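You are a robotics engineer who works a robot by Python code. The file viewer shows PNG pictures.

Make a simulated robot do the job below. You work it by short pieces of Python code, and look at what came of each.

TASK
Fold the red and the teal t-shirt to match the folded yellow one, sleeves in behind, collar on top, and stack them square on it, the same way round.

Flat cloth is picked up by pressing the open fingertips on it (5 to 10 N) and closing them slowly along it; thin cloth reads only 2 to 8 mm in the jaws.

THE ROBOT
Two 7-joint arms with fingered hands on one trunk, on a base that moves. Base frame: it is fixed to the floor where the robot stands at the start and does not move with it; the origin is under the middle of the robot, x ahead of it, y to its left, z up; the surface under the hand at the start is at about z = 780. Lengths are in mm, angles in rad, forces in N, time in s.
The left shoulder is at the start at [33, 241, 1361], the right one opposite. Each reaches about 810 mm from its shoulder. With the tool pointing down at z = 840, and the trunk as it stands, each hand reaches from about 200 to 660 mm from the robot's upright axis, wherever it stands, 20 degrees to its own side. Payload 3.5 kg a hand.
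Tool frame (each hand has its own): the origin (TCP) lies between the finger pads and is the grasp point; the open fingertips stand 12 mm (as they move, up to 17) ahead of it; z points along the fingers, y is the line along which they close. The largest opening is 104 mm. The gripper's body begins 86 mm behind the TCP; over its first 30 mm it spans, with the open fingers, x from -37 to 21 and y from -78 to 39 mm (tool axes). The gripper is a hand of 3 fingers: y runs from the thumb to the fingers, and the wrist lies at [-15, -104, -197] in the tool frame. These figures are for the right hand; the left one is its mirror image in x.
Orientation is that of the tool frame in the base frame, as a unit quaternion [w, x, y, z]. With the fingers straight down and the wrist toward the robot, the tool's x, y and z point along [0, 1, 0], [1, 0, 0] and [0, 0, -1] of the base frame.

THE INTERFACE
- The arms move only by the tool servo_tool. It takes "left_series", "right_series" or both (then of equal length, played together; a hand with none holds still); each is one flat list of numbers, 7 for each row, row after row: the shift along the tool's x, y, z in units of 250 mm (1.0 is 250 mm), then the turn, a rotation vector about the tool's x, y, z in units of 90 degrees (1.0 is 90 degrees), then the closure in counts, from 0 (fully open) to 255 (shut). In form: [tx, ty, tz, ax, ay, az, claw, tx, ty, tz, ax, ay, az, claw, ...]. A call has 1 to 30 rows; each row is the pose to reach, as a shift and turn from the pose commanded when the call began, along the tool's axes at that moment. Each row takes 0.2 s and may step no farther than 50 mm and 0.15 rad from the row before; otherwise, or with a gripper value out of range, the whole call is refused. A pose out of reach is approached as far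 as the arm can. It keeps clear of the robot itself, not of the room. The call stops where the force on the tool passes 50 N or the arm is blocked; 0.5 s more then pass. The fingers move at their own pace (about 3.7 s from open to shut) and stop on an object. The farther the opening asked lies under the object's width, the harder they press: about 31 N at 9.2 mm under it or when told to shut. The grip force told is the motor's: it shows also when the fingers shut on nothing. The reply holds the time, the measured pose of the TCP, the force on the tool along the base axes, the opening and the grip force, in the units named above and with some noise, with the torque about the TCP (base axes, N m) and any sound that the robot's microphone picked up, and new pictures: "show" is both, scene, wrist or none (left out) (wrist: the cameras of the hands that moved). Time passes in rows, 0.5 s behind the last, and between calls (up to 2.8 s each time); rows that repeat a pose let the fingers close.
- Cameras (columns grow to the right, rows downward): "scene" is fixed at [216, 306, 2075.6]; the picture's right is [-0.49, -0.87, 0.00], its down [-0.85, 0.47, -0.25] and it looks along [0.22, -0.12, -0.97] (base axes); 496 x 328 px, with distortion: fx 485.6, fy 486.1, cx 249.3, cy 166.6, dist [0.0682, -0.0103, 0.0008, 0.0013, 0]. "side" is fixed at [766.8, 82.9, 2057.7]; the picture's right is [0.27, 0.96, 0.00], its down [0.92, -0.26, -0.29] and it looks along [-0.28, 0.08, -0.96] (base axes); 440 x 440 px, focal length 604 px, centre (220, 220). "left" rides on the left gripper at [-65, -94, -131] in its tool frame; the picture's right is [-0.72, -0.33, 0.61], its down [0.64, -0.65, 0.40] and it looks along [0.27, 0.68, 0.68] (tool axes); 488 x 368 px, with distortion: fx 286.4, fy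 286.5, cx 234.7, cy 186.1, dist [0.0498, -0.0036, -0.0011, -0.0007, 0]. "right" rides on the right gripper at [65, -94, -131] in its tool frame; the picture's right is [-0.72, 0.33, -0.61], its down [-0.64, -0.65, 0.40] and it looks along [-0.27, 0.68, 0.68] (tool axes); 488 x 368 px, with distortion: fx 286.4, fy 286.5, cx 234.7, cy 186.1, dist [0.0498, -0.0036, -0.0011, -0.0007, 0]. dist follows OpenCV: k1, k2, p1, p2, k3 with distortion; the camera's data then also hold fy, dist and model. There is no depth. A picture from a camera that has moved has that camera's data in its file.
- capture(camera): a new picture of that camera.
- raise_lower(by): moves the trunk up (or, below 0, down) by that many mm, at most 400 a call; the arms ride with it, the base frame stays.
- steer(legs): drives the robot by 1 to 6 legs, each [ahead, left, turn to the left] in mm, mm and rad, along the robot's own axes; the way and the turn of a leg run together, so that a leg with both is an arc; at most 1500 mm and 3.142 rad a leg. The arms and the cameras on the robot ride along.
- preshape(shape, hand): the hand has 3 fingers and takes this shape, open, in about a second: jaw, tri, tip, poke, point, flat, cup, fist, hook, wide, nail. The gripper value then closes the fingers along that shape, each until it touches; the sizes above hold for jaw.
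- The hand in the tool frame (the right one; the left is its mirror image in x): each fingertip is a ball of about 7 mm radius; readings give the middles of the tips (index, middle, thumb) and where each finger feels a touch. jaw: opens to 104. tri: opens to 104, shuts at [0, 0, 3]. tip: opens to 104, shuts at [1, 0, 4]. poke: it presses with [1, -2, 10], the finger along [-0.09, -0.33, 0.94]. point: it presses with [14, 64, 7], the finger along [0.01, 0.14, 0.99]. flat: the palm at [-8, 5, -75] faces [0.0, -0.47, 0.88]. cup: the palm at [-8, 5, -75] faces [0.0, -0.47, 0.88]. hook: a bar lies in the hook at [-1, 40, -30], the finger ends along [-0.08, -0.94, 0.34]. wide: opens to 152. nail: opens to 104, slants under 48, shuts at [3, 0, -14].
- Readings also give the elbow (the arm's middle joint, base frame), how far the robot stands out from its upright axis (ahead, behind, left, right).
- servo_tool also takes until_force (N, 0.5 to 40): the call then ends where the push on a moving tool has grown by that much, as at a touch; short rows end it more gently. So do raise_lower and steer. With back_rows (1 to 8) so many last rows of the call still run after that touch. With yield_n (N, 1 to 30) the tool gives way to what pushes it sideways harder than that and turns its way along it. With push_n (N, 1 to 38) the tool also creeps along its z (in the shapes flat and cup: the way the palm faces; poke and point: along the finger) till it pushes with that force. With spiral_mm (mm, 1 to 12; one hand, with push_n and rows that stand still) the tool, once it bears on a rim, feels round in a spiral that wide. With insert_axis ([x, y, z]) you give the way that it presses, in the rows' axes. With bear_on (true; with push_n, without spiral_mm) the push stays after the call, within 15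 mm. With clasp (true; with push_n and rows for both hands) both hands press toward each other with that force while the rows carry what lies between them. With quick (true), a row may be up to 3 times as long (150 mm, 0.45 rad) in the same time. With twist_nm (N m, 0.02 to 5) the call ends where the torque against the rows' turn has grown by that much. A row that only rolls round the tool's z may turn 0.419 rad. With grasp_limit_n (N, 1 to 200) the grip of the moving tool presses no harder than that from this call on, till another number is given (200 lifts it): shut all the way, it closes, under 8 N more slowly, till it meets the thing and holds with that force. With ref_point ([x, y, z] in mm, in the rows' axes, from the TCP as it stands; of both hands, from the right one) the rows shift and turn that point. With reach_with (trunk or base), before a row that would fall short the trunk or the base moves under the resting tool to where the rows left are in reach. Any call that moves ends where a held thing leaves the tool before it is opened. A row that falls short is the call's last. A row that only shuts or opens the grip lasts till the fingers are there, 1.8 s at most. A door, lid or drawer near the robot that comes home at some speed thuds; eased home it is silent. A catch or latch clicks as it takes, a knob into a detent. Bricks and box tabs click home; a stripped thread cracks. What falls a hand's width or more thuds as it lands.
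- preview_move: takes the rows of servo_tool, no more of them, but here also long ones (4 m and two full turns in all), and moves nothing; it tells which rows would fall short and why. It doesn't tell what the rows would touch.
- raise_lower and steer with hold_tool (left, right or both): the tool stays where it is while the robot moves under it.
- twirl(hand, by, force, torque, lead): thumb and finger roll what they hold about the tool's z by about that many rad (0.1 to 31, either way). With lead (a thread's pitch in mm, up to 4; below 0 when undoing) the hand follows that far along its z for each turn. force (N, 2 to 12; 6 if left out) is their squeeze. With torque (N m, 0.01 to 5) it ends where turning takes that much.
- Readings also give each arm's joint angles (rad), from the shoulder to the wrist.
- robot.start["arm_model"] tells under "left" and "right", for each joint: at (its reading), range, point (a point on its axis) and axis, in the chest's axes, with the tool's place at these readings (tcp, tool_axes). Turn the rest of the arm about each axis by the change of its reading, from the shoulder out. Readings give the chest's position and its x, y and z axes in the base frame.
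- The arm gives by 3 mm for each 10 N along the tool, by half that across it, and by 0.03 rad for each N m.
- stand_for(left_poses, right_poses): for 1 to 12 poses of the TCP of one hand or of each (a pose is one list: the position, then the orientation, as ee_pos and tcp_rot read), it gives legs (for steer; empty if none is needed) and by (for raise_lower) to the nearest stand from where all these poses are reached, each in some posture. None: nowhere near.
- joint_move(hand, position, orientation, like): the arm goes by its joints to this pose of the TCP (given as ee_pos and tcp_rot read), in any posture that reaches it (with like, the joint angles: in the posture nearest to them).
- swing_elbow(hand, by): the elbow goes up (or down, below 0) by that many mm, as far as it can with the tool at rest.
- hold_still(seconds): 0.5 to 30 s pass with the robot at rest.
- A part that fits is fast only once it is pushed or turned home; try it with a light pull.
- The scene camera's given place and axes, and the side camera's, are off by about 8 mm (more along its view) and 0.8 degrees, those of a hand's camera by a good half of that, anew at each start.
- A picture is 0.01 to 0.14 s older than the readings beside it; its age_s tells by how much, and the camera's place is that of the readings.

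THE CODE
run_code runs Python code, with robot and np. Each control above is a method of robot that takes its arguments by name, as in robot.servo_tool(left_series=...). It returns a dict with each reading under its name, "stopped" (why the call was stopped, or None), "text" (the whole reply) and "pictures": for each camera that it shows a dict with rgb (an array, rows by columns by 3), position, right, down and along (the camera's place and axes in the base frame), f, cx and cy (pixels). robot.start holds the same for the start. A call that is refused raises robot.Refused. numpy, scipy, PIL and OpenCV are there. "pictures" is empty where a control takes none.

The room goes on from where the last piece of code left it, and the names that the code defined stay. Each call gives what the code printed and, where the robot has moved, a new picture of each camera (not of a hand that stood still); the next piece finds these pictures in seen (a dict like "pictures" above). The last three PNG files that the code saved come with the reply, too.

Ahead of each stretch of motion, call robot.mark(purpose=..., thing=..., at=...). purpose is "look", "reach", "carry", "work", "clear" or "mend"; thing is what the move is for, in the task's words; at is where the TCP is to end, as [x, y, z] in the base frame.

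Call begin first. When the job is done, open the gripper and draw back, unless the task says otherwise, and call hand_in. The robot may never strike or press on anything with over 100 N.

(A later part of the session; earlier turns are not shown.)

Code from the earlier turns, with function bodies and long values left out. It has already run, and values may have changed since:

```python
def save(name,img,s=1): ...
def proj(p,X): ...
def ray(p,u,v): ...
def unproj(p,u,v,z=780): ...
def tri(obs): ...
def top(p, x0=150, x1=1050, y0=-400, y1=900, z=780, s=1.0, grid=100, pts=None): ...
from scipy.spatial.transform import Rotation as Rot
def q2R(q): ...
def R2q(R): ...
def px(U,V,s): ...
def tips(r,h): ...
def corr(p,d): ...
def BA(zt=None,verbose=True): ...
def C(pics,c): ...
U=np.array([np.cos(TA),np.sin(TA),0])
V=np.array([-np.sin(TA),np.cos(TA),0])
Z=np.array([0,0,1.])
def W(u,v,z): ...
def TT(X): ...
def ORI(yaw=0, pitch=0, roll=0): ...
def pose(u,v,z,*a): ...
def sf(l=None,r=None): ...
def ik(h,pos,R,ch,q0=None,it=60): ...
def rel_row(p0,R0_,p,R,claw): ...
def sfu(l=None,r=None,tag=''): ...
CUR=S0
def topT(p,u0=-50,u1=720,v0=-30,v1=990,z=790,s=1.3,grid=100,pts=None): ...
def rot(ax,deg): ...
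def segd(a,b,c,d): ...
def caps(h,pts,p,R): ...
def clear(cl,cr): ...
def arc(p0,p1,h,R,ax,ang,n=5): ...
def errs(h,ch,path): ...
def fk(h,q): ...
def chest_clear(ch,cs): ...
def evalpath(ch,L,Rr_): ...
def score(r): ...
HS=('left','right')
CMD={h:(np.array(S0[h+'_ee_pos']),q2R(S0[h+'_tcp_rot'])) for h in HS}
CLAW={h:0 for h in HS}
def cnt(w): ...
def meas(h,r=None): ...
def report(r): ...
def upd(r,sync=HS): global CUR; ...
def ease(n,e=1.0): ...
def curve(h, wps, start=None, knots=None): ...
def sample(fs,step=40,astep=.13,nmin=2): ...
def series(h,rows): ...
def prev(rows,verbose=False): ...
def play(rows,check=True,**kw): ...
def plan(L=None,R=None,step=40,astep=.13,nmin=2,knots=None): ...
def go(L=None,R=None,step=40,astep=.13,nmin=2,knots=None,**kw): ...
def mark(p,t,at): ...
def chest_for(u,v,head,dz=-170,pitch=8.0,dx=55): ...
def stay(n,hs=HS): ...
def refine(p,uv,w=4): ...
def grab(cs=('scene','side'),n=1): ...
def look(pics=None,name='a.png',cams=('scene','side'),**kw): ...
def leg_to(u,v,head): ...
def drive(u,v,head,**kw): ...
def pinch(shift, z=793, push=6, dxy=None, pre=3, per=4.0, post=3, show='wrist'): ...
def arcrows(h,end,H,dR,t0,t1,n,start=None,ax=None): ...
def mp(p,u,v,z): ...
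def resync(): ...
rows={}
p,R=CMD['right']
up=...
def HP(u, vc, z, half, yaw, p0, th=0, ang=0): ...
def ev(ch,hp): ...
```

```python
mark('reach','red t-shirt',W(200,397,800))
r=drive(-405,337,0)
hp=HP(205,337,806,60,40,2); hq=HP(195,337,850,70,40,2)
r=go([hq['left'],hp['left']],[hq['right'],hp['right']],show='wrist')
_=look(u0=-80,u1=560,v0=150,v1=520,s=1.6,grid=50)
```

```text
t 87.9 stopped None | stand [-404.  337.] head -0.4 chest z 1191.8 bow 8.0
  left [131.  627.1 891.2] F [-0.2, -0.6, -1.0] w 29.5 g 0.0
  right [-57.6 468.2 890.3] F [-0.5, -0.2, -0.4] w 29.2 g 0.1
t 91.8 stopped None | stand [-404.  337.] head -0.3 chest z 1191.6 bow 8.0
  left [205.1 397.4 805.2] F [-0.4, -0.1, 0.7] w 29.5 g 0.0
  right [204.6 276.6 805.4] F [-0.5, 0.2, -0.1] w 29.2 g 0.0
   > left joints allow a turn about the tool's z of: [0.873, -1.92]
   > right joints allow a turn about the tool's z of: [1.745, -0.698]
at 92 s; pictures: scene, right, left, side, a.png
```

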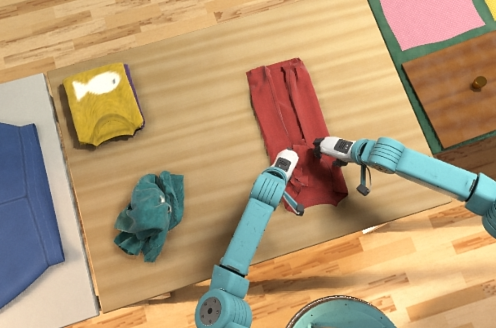

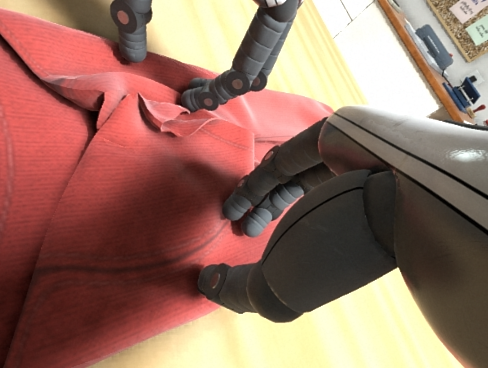

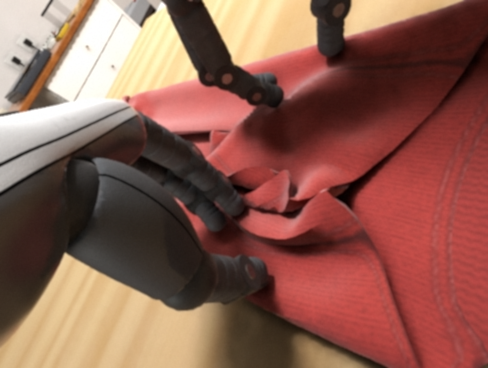

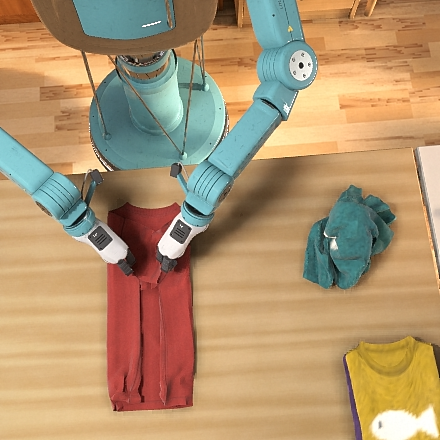

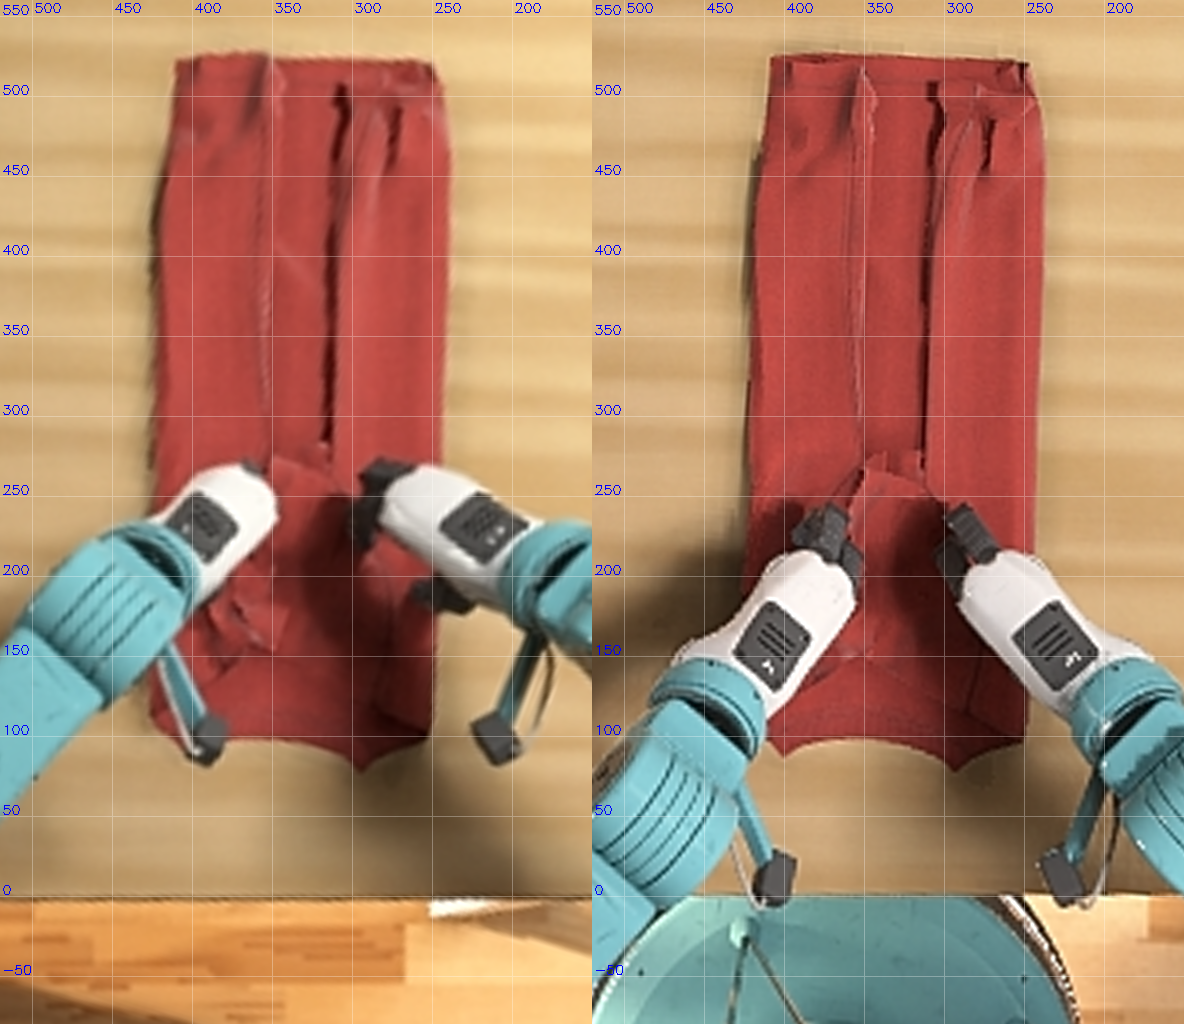

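```python
resync()
def touch(hs=HS,z=799,push=4,n=4):
    play(sample({h:curve(h,[(np.r_[CMD[h][0][:2],z],)]) for h in hs},step=6),check=False)
    return play(stay(n,hs),check=False,push_n=push)
mark('work','red t-shirt',W(67,397,797))
r=touch()
sh=-138*U
r=go([(CMD['left'][0]+sh,)],[(CMD['right'][0]+sh,)],step=16,push_n=4,show='wrist')
_=look(u0=-80,u1=460,v0=150,v1=520,s=1.8,grid=50)
```

```text
t 92.5 stopped None | stand [-404.  337.] head -0.3 chest z 1191.6 bow 8.0
  left [205.1 397.3 799.5] F [-0.7, -0.4, 0.7] w 29.9 g 0.0
  right [204.5 276.8 799.1] F [-0.4, -0.1, 0.3] w 29.2 g 0.1
   > left joints allow a turn about the tool's z of: [0.698, -1.745]
   > right joints allow a turn about the tool's z of: [1.745, -0.698]
t 93.7 stopped None | stand [-404.  337.] head -0.3 chest z 1191.7 bow 8.0
  left [205.2 397.3 796.3] F [-0.5, 0.0, 3.0] w 31.7 g 0.1
  right [204.6 277.  796.8] F [-0.2, 0.0, 2.9] w 31.0 g 0.0
   > left_mean force: [-0.73, -0.15, 1.56]
   > right_mean force: [-0.3, 0.01, 1.96]
   > left joints allow a turn about the tool's z of: [0.698, -1.745]
   > right joints allow a turn about the tool's z of: [1.745, -0.698]
t 96.7 stopped None | stand [-404.  337.] head -0.3 chest z 1191.7 bow 8.0
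  left [ 68.1 396.3 795.9] F [1.5, -1.0, 5.2] w 31.7 g 0.1
  right [ 67.6 277.4 796.1] F [1.5, -0.3, 4.9] w 32.8 g 0.1
   > left joints allow a turn about the tool's z of: [3.142, -1.745]
   > right joints allow a turn about the tool's z of: [1.571, -3.142]
at 97 s; pictures: scene, right, left, side, a.png
```

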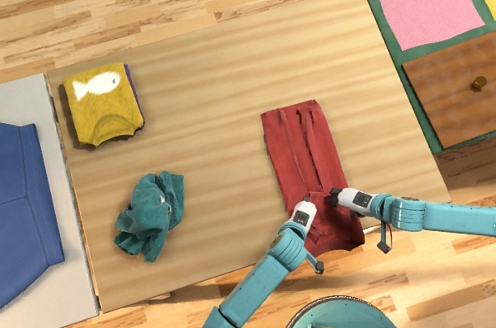

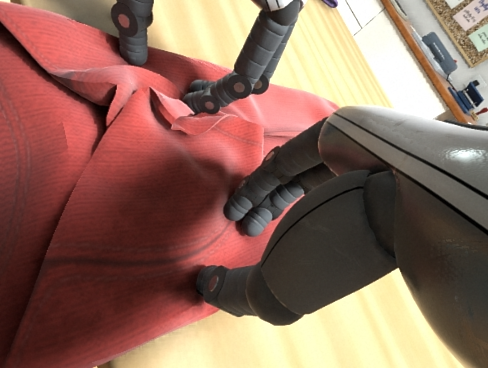

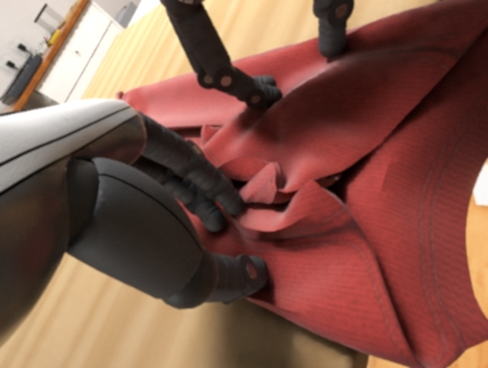

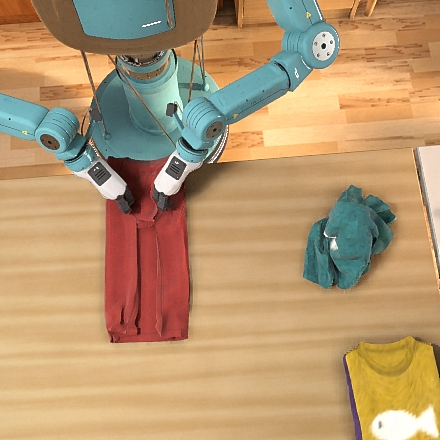

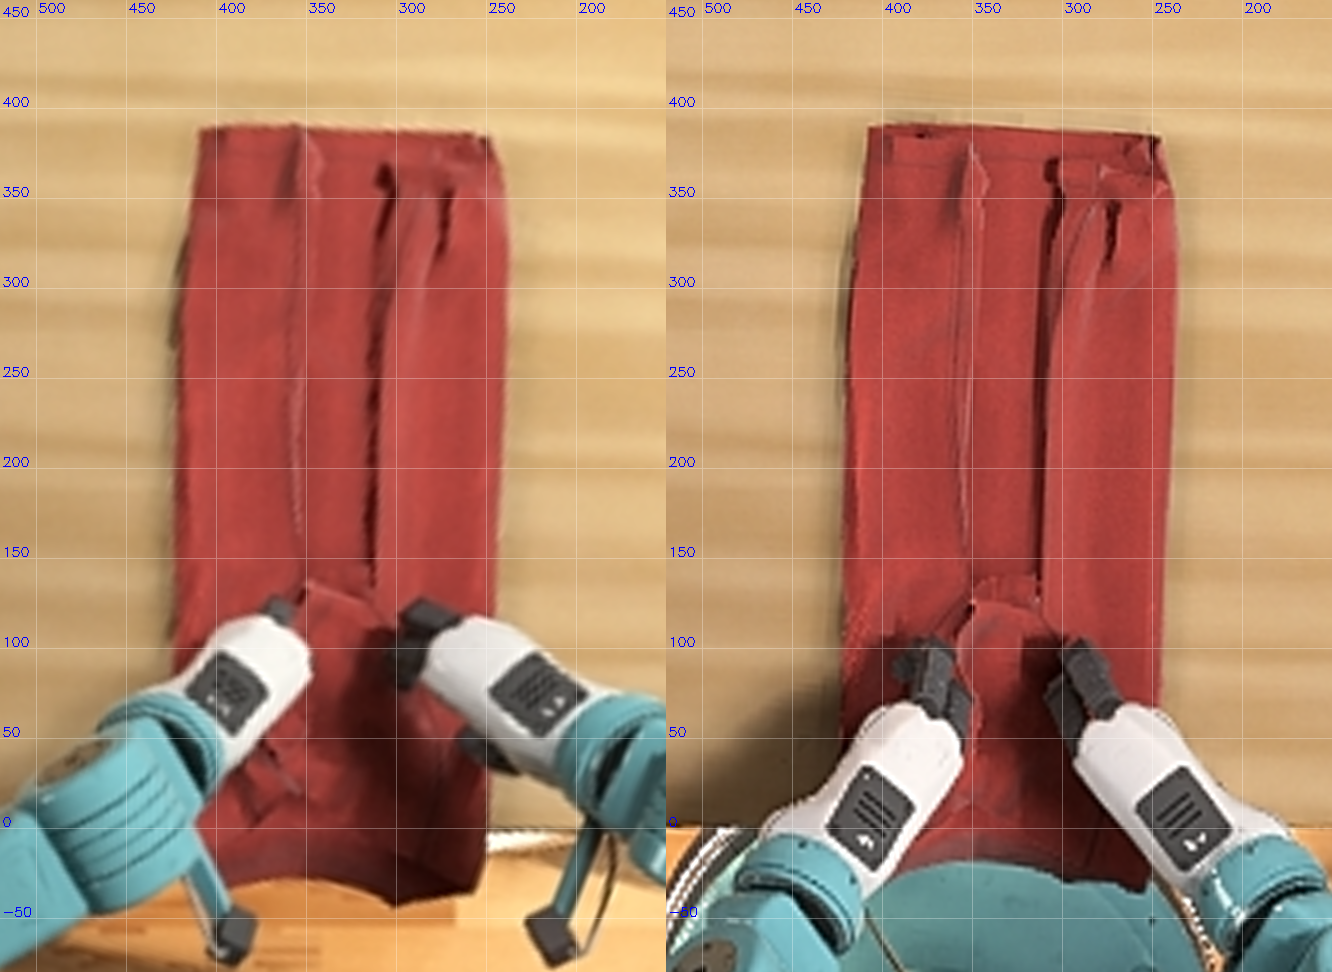

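```python
VC=337
mark('reach','red t-shirt',W(-66,VC+85,780))
a,b,c=HP(62,VC,825,62,40,5),HP(-25,VC,850,75,38,32),HP(-66,VC,782,85,35,60)
r=go([a['left'],b['left'],(*c['left'],cnt(58))],[a['right'],b['right'],(*c['right'],cnt(58))],step=32,show='wrist')
for h in HS: print([TT(t).round() for t in tips(CUR,h)])
pics=grab(('scene','side','left','right'),2)
look(pics,u0=-100,u1=100,v0=200,v1=480,z=775,s=3,grid=20)
save('b.png',np.hstack([pics['left']['rgb'],pics['right']['rgb']]),2)
```

```text
t 100.0 stopped None | stand [-404.  337.] head -0.3 chest z 1191.2 bow 8.0
  left [-66.4 422.3 781.3] F [-0.2, -1.4, -1.3] w 56.5 g 0.1
  right [-66.8 251.3 781.1] F [0.4, -0.1, 0.1] w 56.9 g 0.1
   > left joints allow a turn about the tool's z of: [2.967, -0.524]
   > right joints allow a turn about the tool's z of: [0.175, -2.967]
[array([-51., 406., 810.]), array([-43., 419., 811.]), array([-79., 431., 747.])]
[array([-53., 268., 810.]), array([-43., 254., 810.]), array([-79., 243., 748.])]
at 100 s; pictures: scene, right, left, side, a.png, b.png
```

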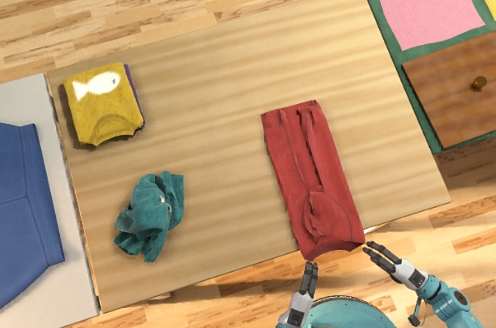

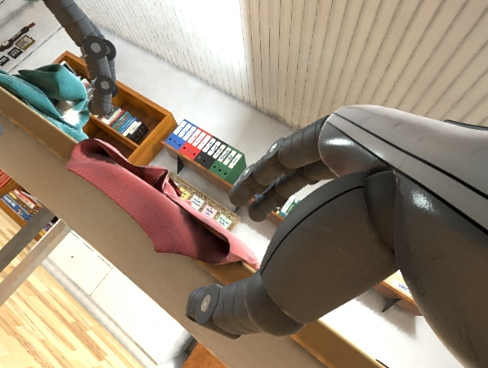

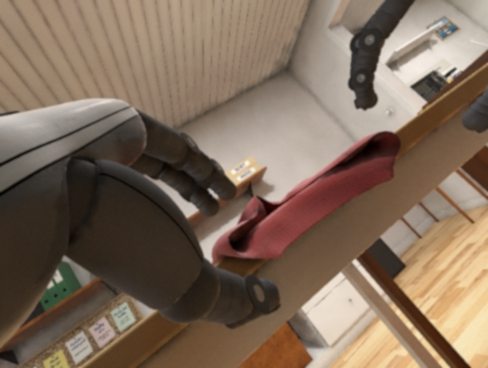

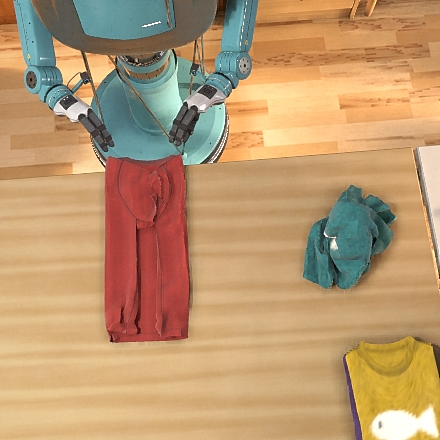

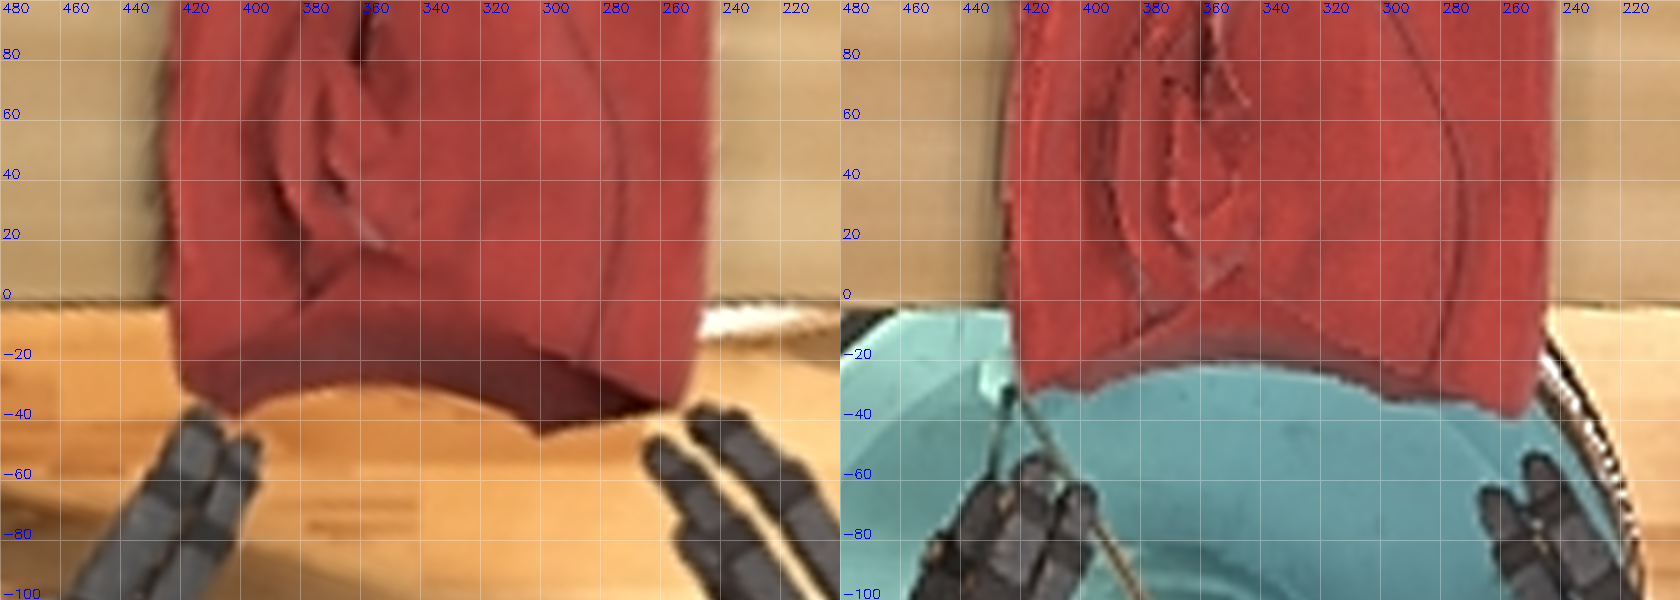

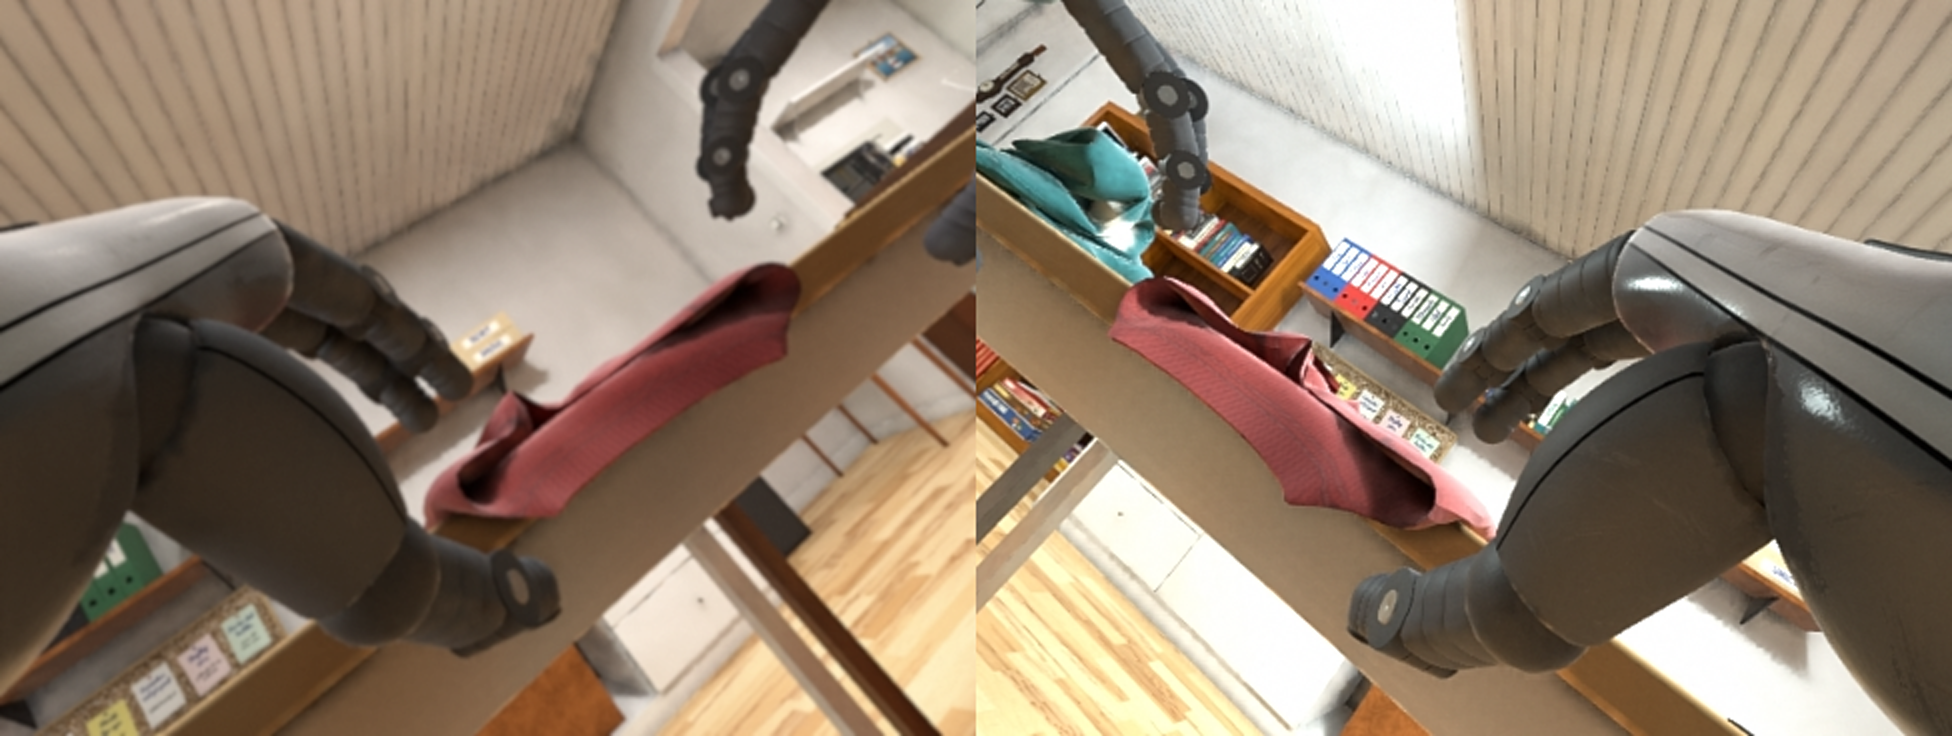

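```python
pl,pr=C(pics,'left'),C(pics,'right')
for nm,a,b in(('tipL',(558,513),(135,338)),('tipR',(786,355),(310,502)),('cornerL top',(445,478),(165,280)),('cornerR top',(778,265),(462,480)),('sleeve lump',(512,391),(333,337))):
    X,e=tri([(pl,*px(*a,2)),(pr,*px(*b,2))]); print(nm,TT(X).round(),e)
# table edge: intersect rays of its top and bottom lines with u=0
def hit_u(p,uv,u=0):
    d=ray(p,*uv); t=(u-TT(p['position'])[0])/(d@U); return TT(p['position']+t*d).round(1)
print(hit_u(pl,px(900,180,2)),hit_u(pl,px(900,228,2)),hit_u(pl,px(250,665,2)),hit_u(pl,px(300,705,2)))
```

```text
tipL [-39. 400. 755.] [array([1.2, 1.4]), array([ 1.1, -1.1])]
tipR [-46. 294. 749.] [array([1.5, 1.3]), array([ 1.4, -1.7])]
cornerL top [-28. 422. 785.] [array([4. , 5.2]), array([ 3.3, -4.2])]
cornerR top [-39. 259. 781.] [array([-1.3, -1.6]), array([-1.4,  2.1])]
sleeve lump [ 14. 366. 809.] [array([0.4, 0.5]), array([ 0.3, -0.4])]
[  0.  117.9 781.6] [ -0.  144.4 761.6] [  0.  509.  780.3] [ -0.  501.9 759.6]
at 100 s; pictures: none, as the robot has not moved
```

```python
resync()
mark('reach','red t-shirt',W(-15,411,791))
def close_rows(ends,per=5.0,post=2,c1=255):
    n=int(np.ceil(max(c1-CLAW[h] for h in ends)/255*104/per)); rows={}
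    for h,e in ends.items():
        p,R=CMD[h]; c=CLAW[h]
        rows[h]=[(p+(e-p)*(i+1)/n,R,c+(c1-c)*(i+1)/n) for i in range(n)]; rows[h]+=[rows[h][-1]]*post
    return rows
r=go([(W(-14,411,776),)],[(W(-18,265,776),)],step=14)
r=play(close_rows({'left':W(-15,411,791),'right':W(-19,265,791)}),check=False,show='wrist')
print(r['left_fingertips'],r['right_fingertips'])
save('b.png',np.hstack([r['pictures']['left']['rgb'][80:340,120:440],r['pictures']['right']['rgb'][80:340,30:350]]),3)
```

```text
t 101.8 stopped None | stand [-404.  337.] head -0.3 chest z 1192.0 bow 8.0
  left [-14.7 410.6 775.1] F [-0.7, -0.7, -1.1] w 56.5 g 0.1
  right [-18.3 265.5 776.1] F [-0.5, -0.7, -0.5] w 56.9 g 0.0
   > left joints allow a turn about the tool's z of: [3.316, -0.524]
   > right joints allow a turn about the tool's z of: [0.349, -3.316]
t 105.1 stopped None | stand [-404.  337.] head -0.3 chest z 1192.0 bow 8.0
  left [-15.8 411.3 790.7] F [-1.0, -1.8, -1.7] w 6.8 g 30.8
  right [-18.5 265.5 791.3] F [0.4, -0.4, -0.1] w 0.0 g 31.0
   > left_mean force: [-0.62, -1.77, -1.76]
   > right_mean force: [0.33, -0.18, -0.15]
   > left joints allow a turn about the tool's z of: [4.363, -0.524]
   > right joints allow a turn about the tool's z of: [0.349, -3.316]
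[[-8.0, 10.6, 3.6], [10.7, 7.6, 2.1], [-3.3, -2.1, 0.6]] [[6.2, 1.4, 3.4], [-12.1, 0.2, 4.9], [1.1, -10.1, 4.6]]
at 105 s; pictures: scene, right, left, side, b.png
```

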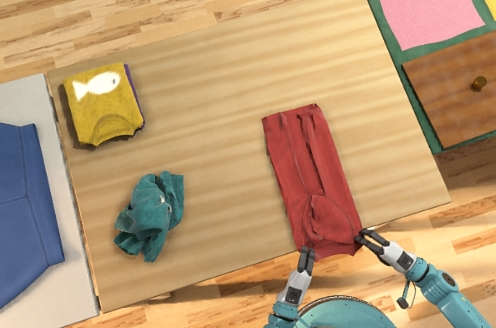

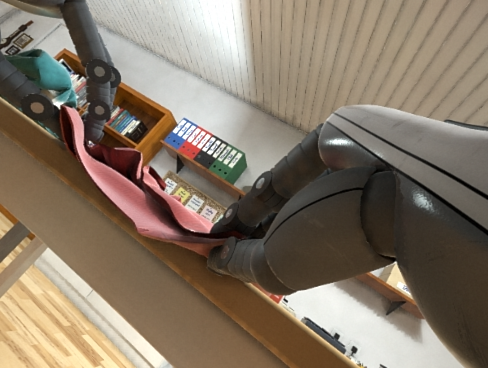

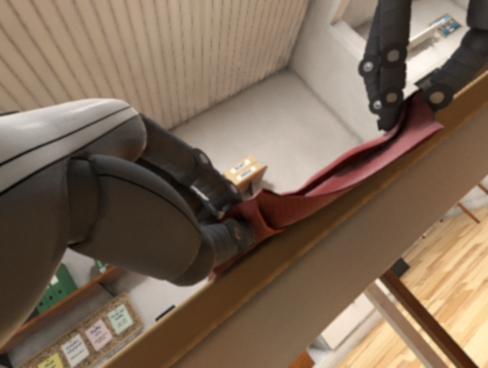

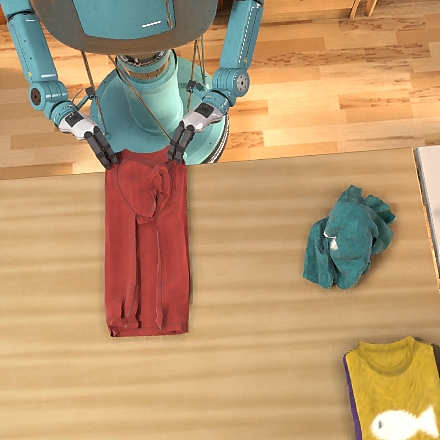

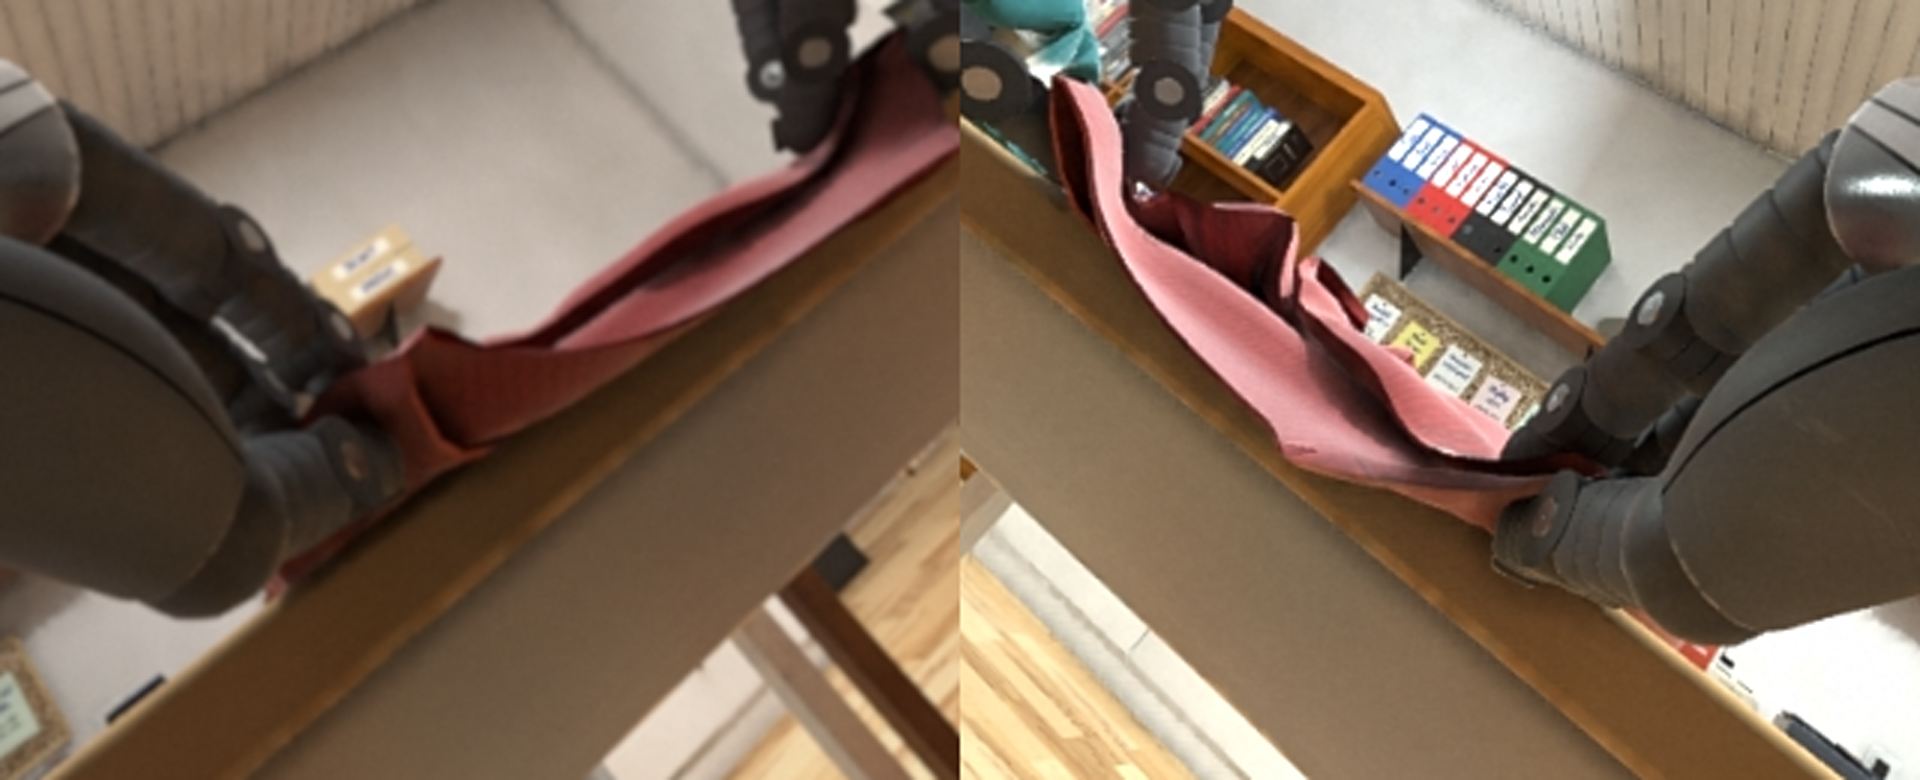

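```python
resync()
RH={h:CMD[h][1] for h in HS}; VH={'left':409,'right':264}; DU={'left':1,'right':-1}
def hf(u,z,th,dv=0): return {h:(W(u+DU[h],VH[h]+dv,z),rot(V,th)@RH[h]) for h in HS}
def goH(ws,**kw): return go([w['left'] for w in ws],[w['right'] for w in ws],**kw)
mark('work','red t-shirt',W(338,409,808))
r=goH([hf(5,830,5),hf(80,905,28),hf(172,955,52,-3),hf(215,920,62,-4)],step=30,show='wrist')
r=upd(robot.steer(legs=[leg_to(-272,335,0)],hold_tool='both'),sync=[]); resync()
_=look(u0=-20,u1=460,v0=150,v1=520,s=1.8,grid=50)
```

```text
t 108.3 stopped None | stand [-404.  337.] head -0.3 chest z 1192.3 bow 8.0
  left [215.6 405.2 919.5] F [-1.5, -0.4, 0.7] w 2.2 g 31.1
  right [213.9 260.  919.5] F [-1.4, -2.7, -0.4] w 0.0 g 30.9
   > left joints allow a turn about the tool's z of: [1.047, -1.745]
   > right joints allow a turn about the tool's z of: [1.745, -1.047]
t 111.6 stopped None | stand [-272.  336.] head -0.1 chest z 1191.7 bow 8.0
  left [213.8 403.4 919.4] F [-0.6, 0.5, 0.2] w 1.1 g 30.9
  right [210.9 257.9 918.7] F [-0.6, -2.7, -0.2] w 0.0 g 31.0
at 112 s; pictures: scene, right, left, side, a.png
```

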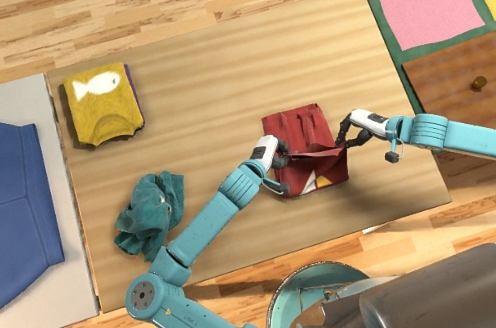

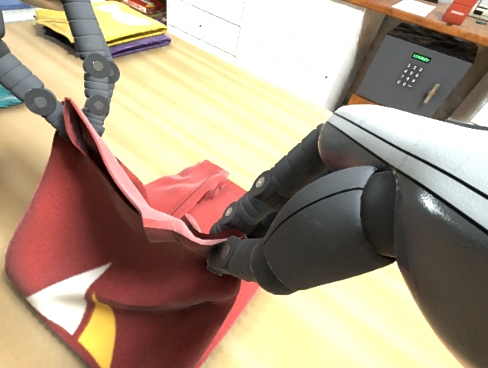

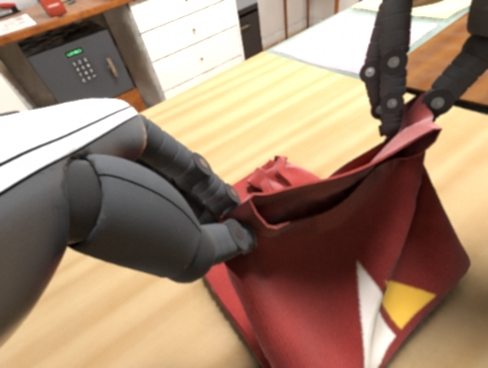

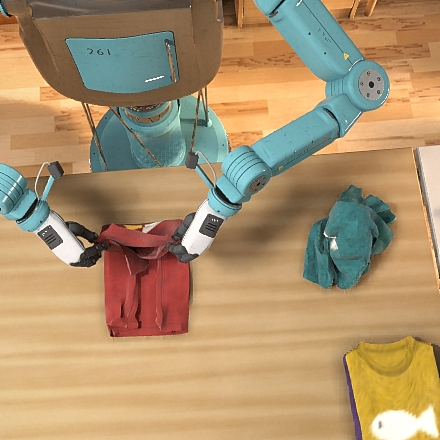

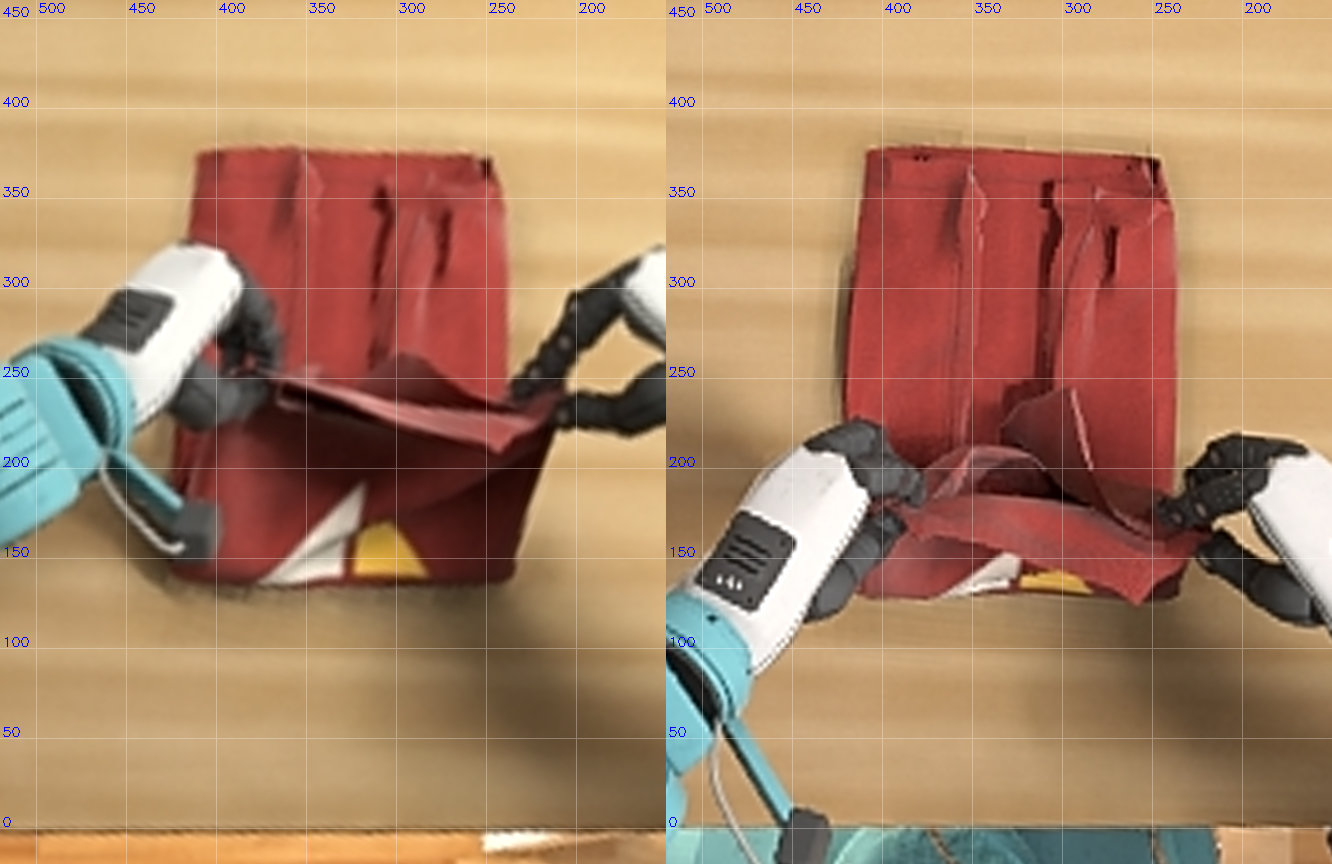

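```python
mark('work','red t-shirt',W(338,402,808))
r=goH([hf(275,880,72,-6),hf(326,826,84,-8)],step=22,show='wrist')
_=look(u0=100,u1=440,v0=170,v1=500,s=2.6,grid=50,z=795)
```

```text
t 114.1 stopped None | stand [-272.  336.] head -0.1 chest z 1191.7 bow 8.0
  left [326.6 401.4 825.5] F [0.5, 0.8, 0.6] w 1.1 g 31.2
  right [321.4 253.7 824. ] F [-2.2, -4.5, -0.2] w 0.0 g 31.0
   > left joints allow a turn about the tool's z of: [0.349, -1.047]
   > right joints allow a turn about the tool's z of: [1.047, -0.524]
at 114 s; pictures: scene, right, left, side, a.png
```

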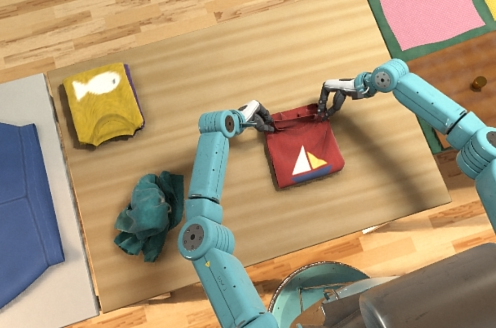

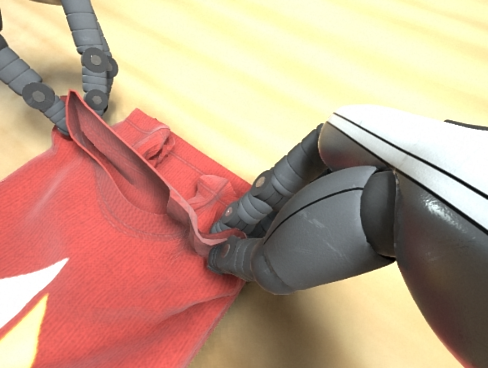

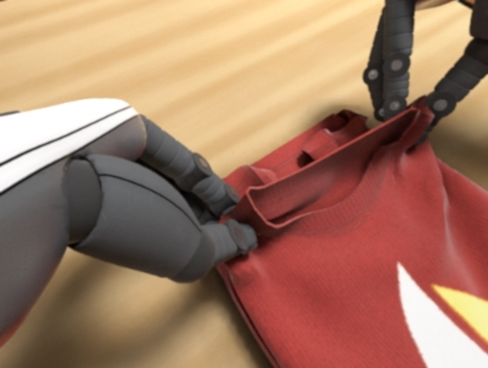

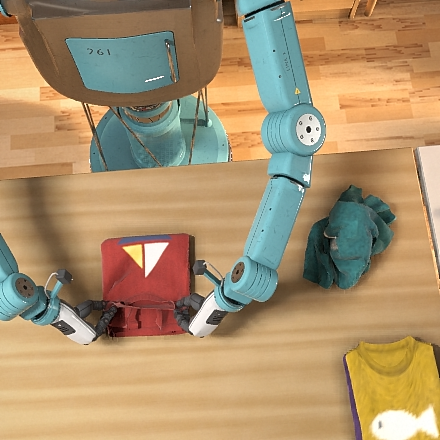

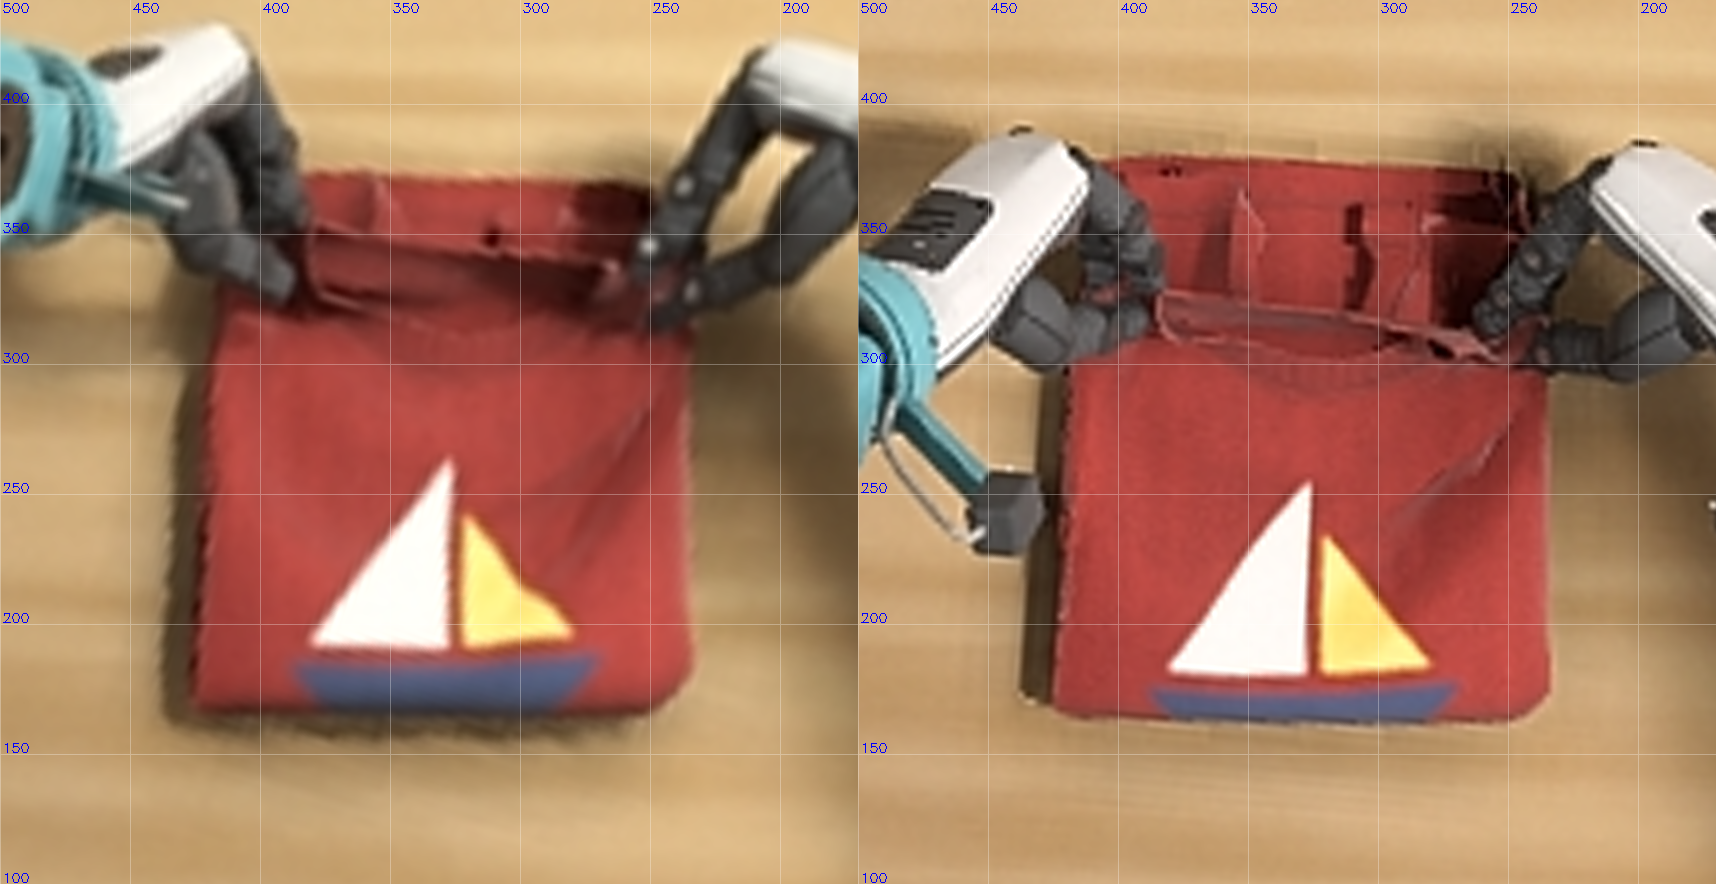

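```python
resync()
mark('work','red t-shirt',W(335,402,810))
VH={'left':402,'right':256}; DU={'left':1,'right':-2}
r=goH([hf(335,811,88)],step=8)
rows={h:[] for h in HS}
for i in range(7):
    a=hf(335+34*max(0,i-1)/5,811+.4*i,88-8*max(0,i-1)/5)
    for h in HS: rows[h].append((*a[h],255-(255-cnt(30))*min(1,(i+1)/6)))
up=sample({'left':curve('left',[(W(368,415,840),rot(V,70)@RH['left']),(W(300,520,900),ORI(-35,5))],start=rows['left'][-1]),
 'right':curve('right',[(W(366,245,840),rot(V,70)@RH['right']),(W(320,200,890),ORI(20,3),cnt(60))],start=rows['right'][-1])},step=35)
mark('clear','red t-shirt',W(300,520,900))
r=play({h:rows[h]+up[h] for h in HS})
_=look(u0=100,u1=440,v0=170,v1=500,s=2.6,grid=50,z=800)
```

```text
t 115.4 stopped None | stand [-272.  336.] head -0.1 chest z 1191.7 bow 8.0
  left [335.8 402.  811.4] F [-0.1, 1.4, 1.6] w 1.1 g 30.9
  right [329.  253.6 809.6] F [-2.2, -4.9, -0.1] w 0.0 g 30.9
   > left joints allow a turn about the tool's z of: [0.0, -0.524]
   > right joints allow a turn about the tool's z of: [0.698, -0.175]
PREVIEW left hand would fall short: row 7 (row 7: the arm is stretched; short by 7.0 mm and 0.017 rad; another posture of the arm reaches the last pose; with reach_with the robot looks for a place from which the rows are in reach)
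left fingertips at the last pose, as now bent (base frame): [[559.0, 168.0, 897.0], [568.0, 183.0, 899.0], [552.0, 179.0, 899.0]]
right fingertips at the last pose, as now bent (base frame): [[515.0, -134.0, 884.0], [515.0, -151.0, 884.0], [503.0, -142.0, 884.0]]
Traceback (most recent call last):
  File "code55", line 13, in <module>
    r=play({h:rows[h]+up[h] for h in HS})
  File "code15", line 56, in play
    if check and not prev(rows): raise RuntimeError('falls short')
                                 ^^^^^^^^^^^^^^^^^^^^^^^^^^^^^^^^^
RuntimeError: falls short
at 115 s; pictures: scene, right, left, side
```

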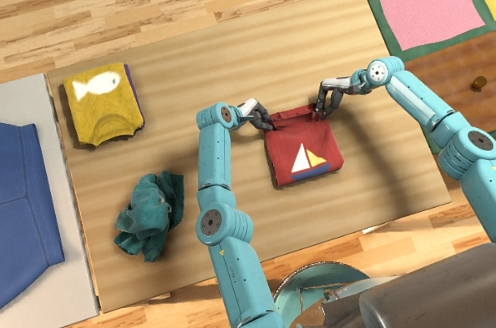

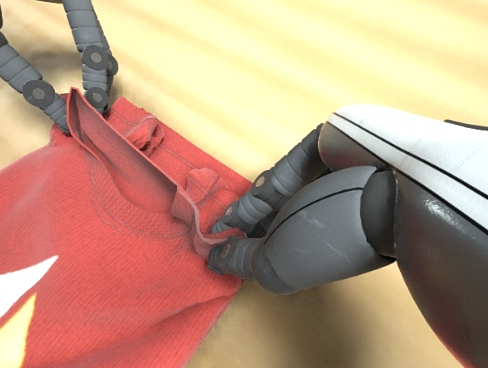

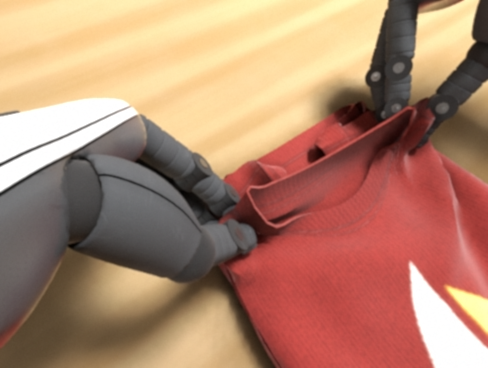

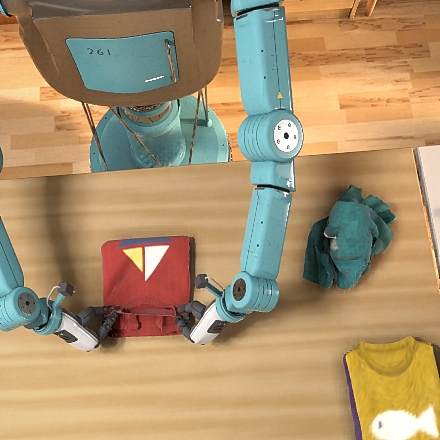

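```python
def resync(force=False):
    for h in HS:
        if force or abs(CUR[h+'_wrist_force'][2])<2.5: CMD[h]=(meas(h)[0],CMD[h][1])
resync(True)
for h in HS: print(h,np.degrees(Rot.from_matrix(CMD[h][1].T@meas(h)[1]).as_rotvec()).round(2))
rows={h:[] for h in HS}
for i in range(7):
    a=hf(335+34*max(0,i-1)/5,811+.4*i,88-17*max(0,i-1)/5)
    for h in HS: rows[h].append((*a[h],255-(255-cnt(30))*min(1,(i+1)/6)))
up=sample({'left':curve('left',[(W(368,415,840),rot(V,62)@RH['left']),(W(300,520,900),ORI(-35,5))],start=rows['left'][-1]),
 'right':curve('right',[(W(366,245,840),rot(V,62)@RH['right']),(W(320,200,890),ORI(20,3),cnt(60))],start=rows['right'][-1])},step=35)
r=play({h:rows[h]+up[h] for h in HS})
_=look(u0=100,u1=440,v0=170,v1=500,s=2.6,grid=50,z=800)
```

```text
left [ 0.07  0.01 -0.09]
right [ 0.1  -0.14  0.3 ]
t 119.6 stopped None | stand [-272.  336.] head -0.1 chest z 1191.6 bow 8.0
  left [300.3 520.1 899.4] F [-0.2, 0.2, -0.3] w 28.1 g 0.0
  right [320.8 200.  889.3] F [0.3, 0.1, -0.1] w 58.7 g 0.1
   > left joints allow a turn about the tool's z of: [1.745, -3.142]
   > right joints allow a turn about the tool's z of: [2.269, -1.571]
at 120 s; pictures: scene, right, left, side, a.png
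```

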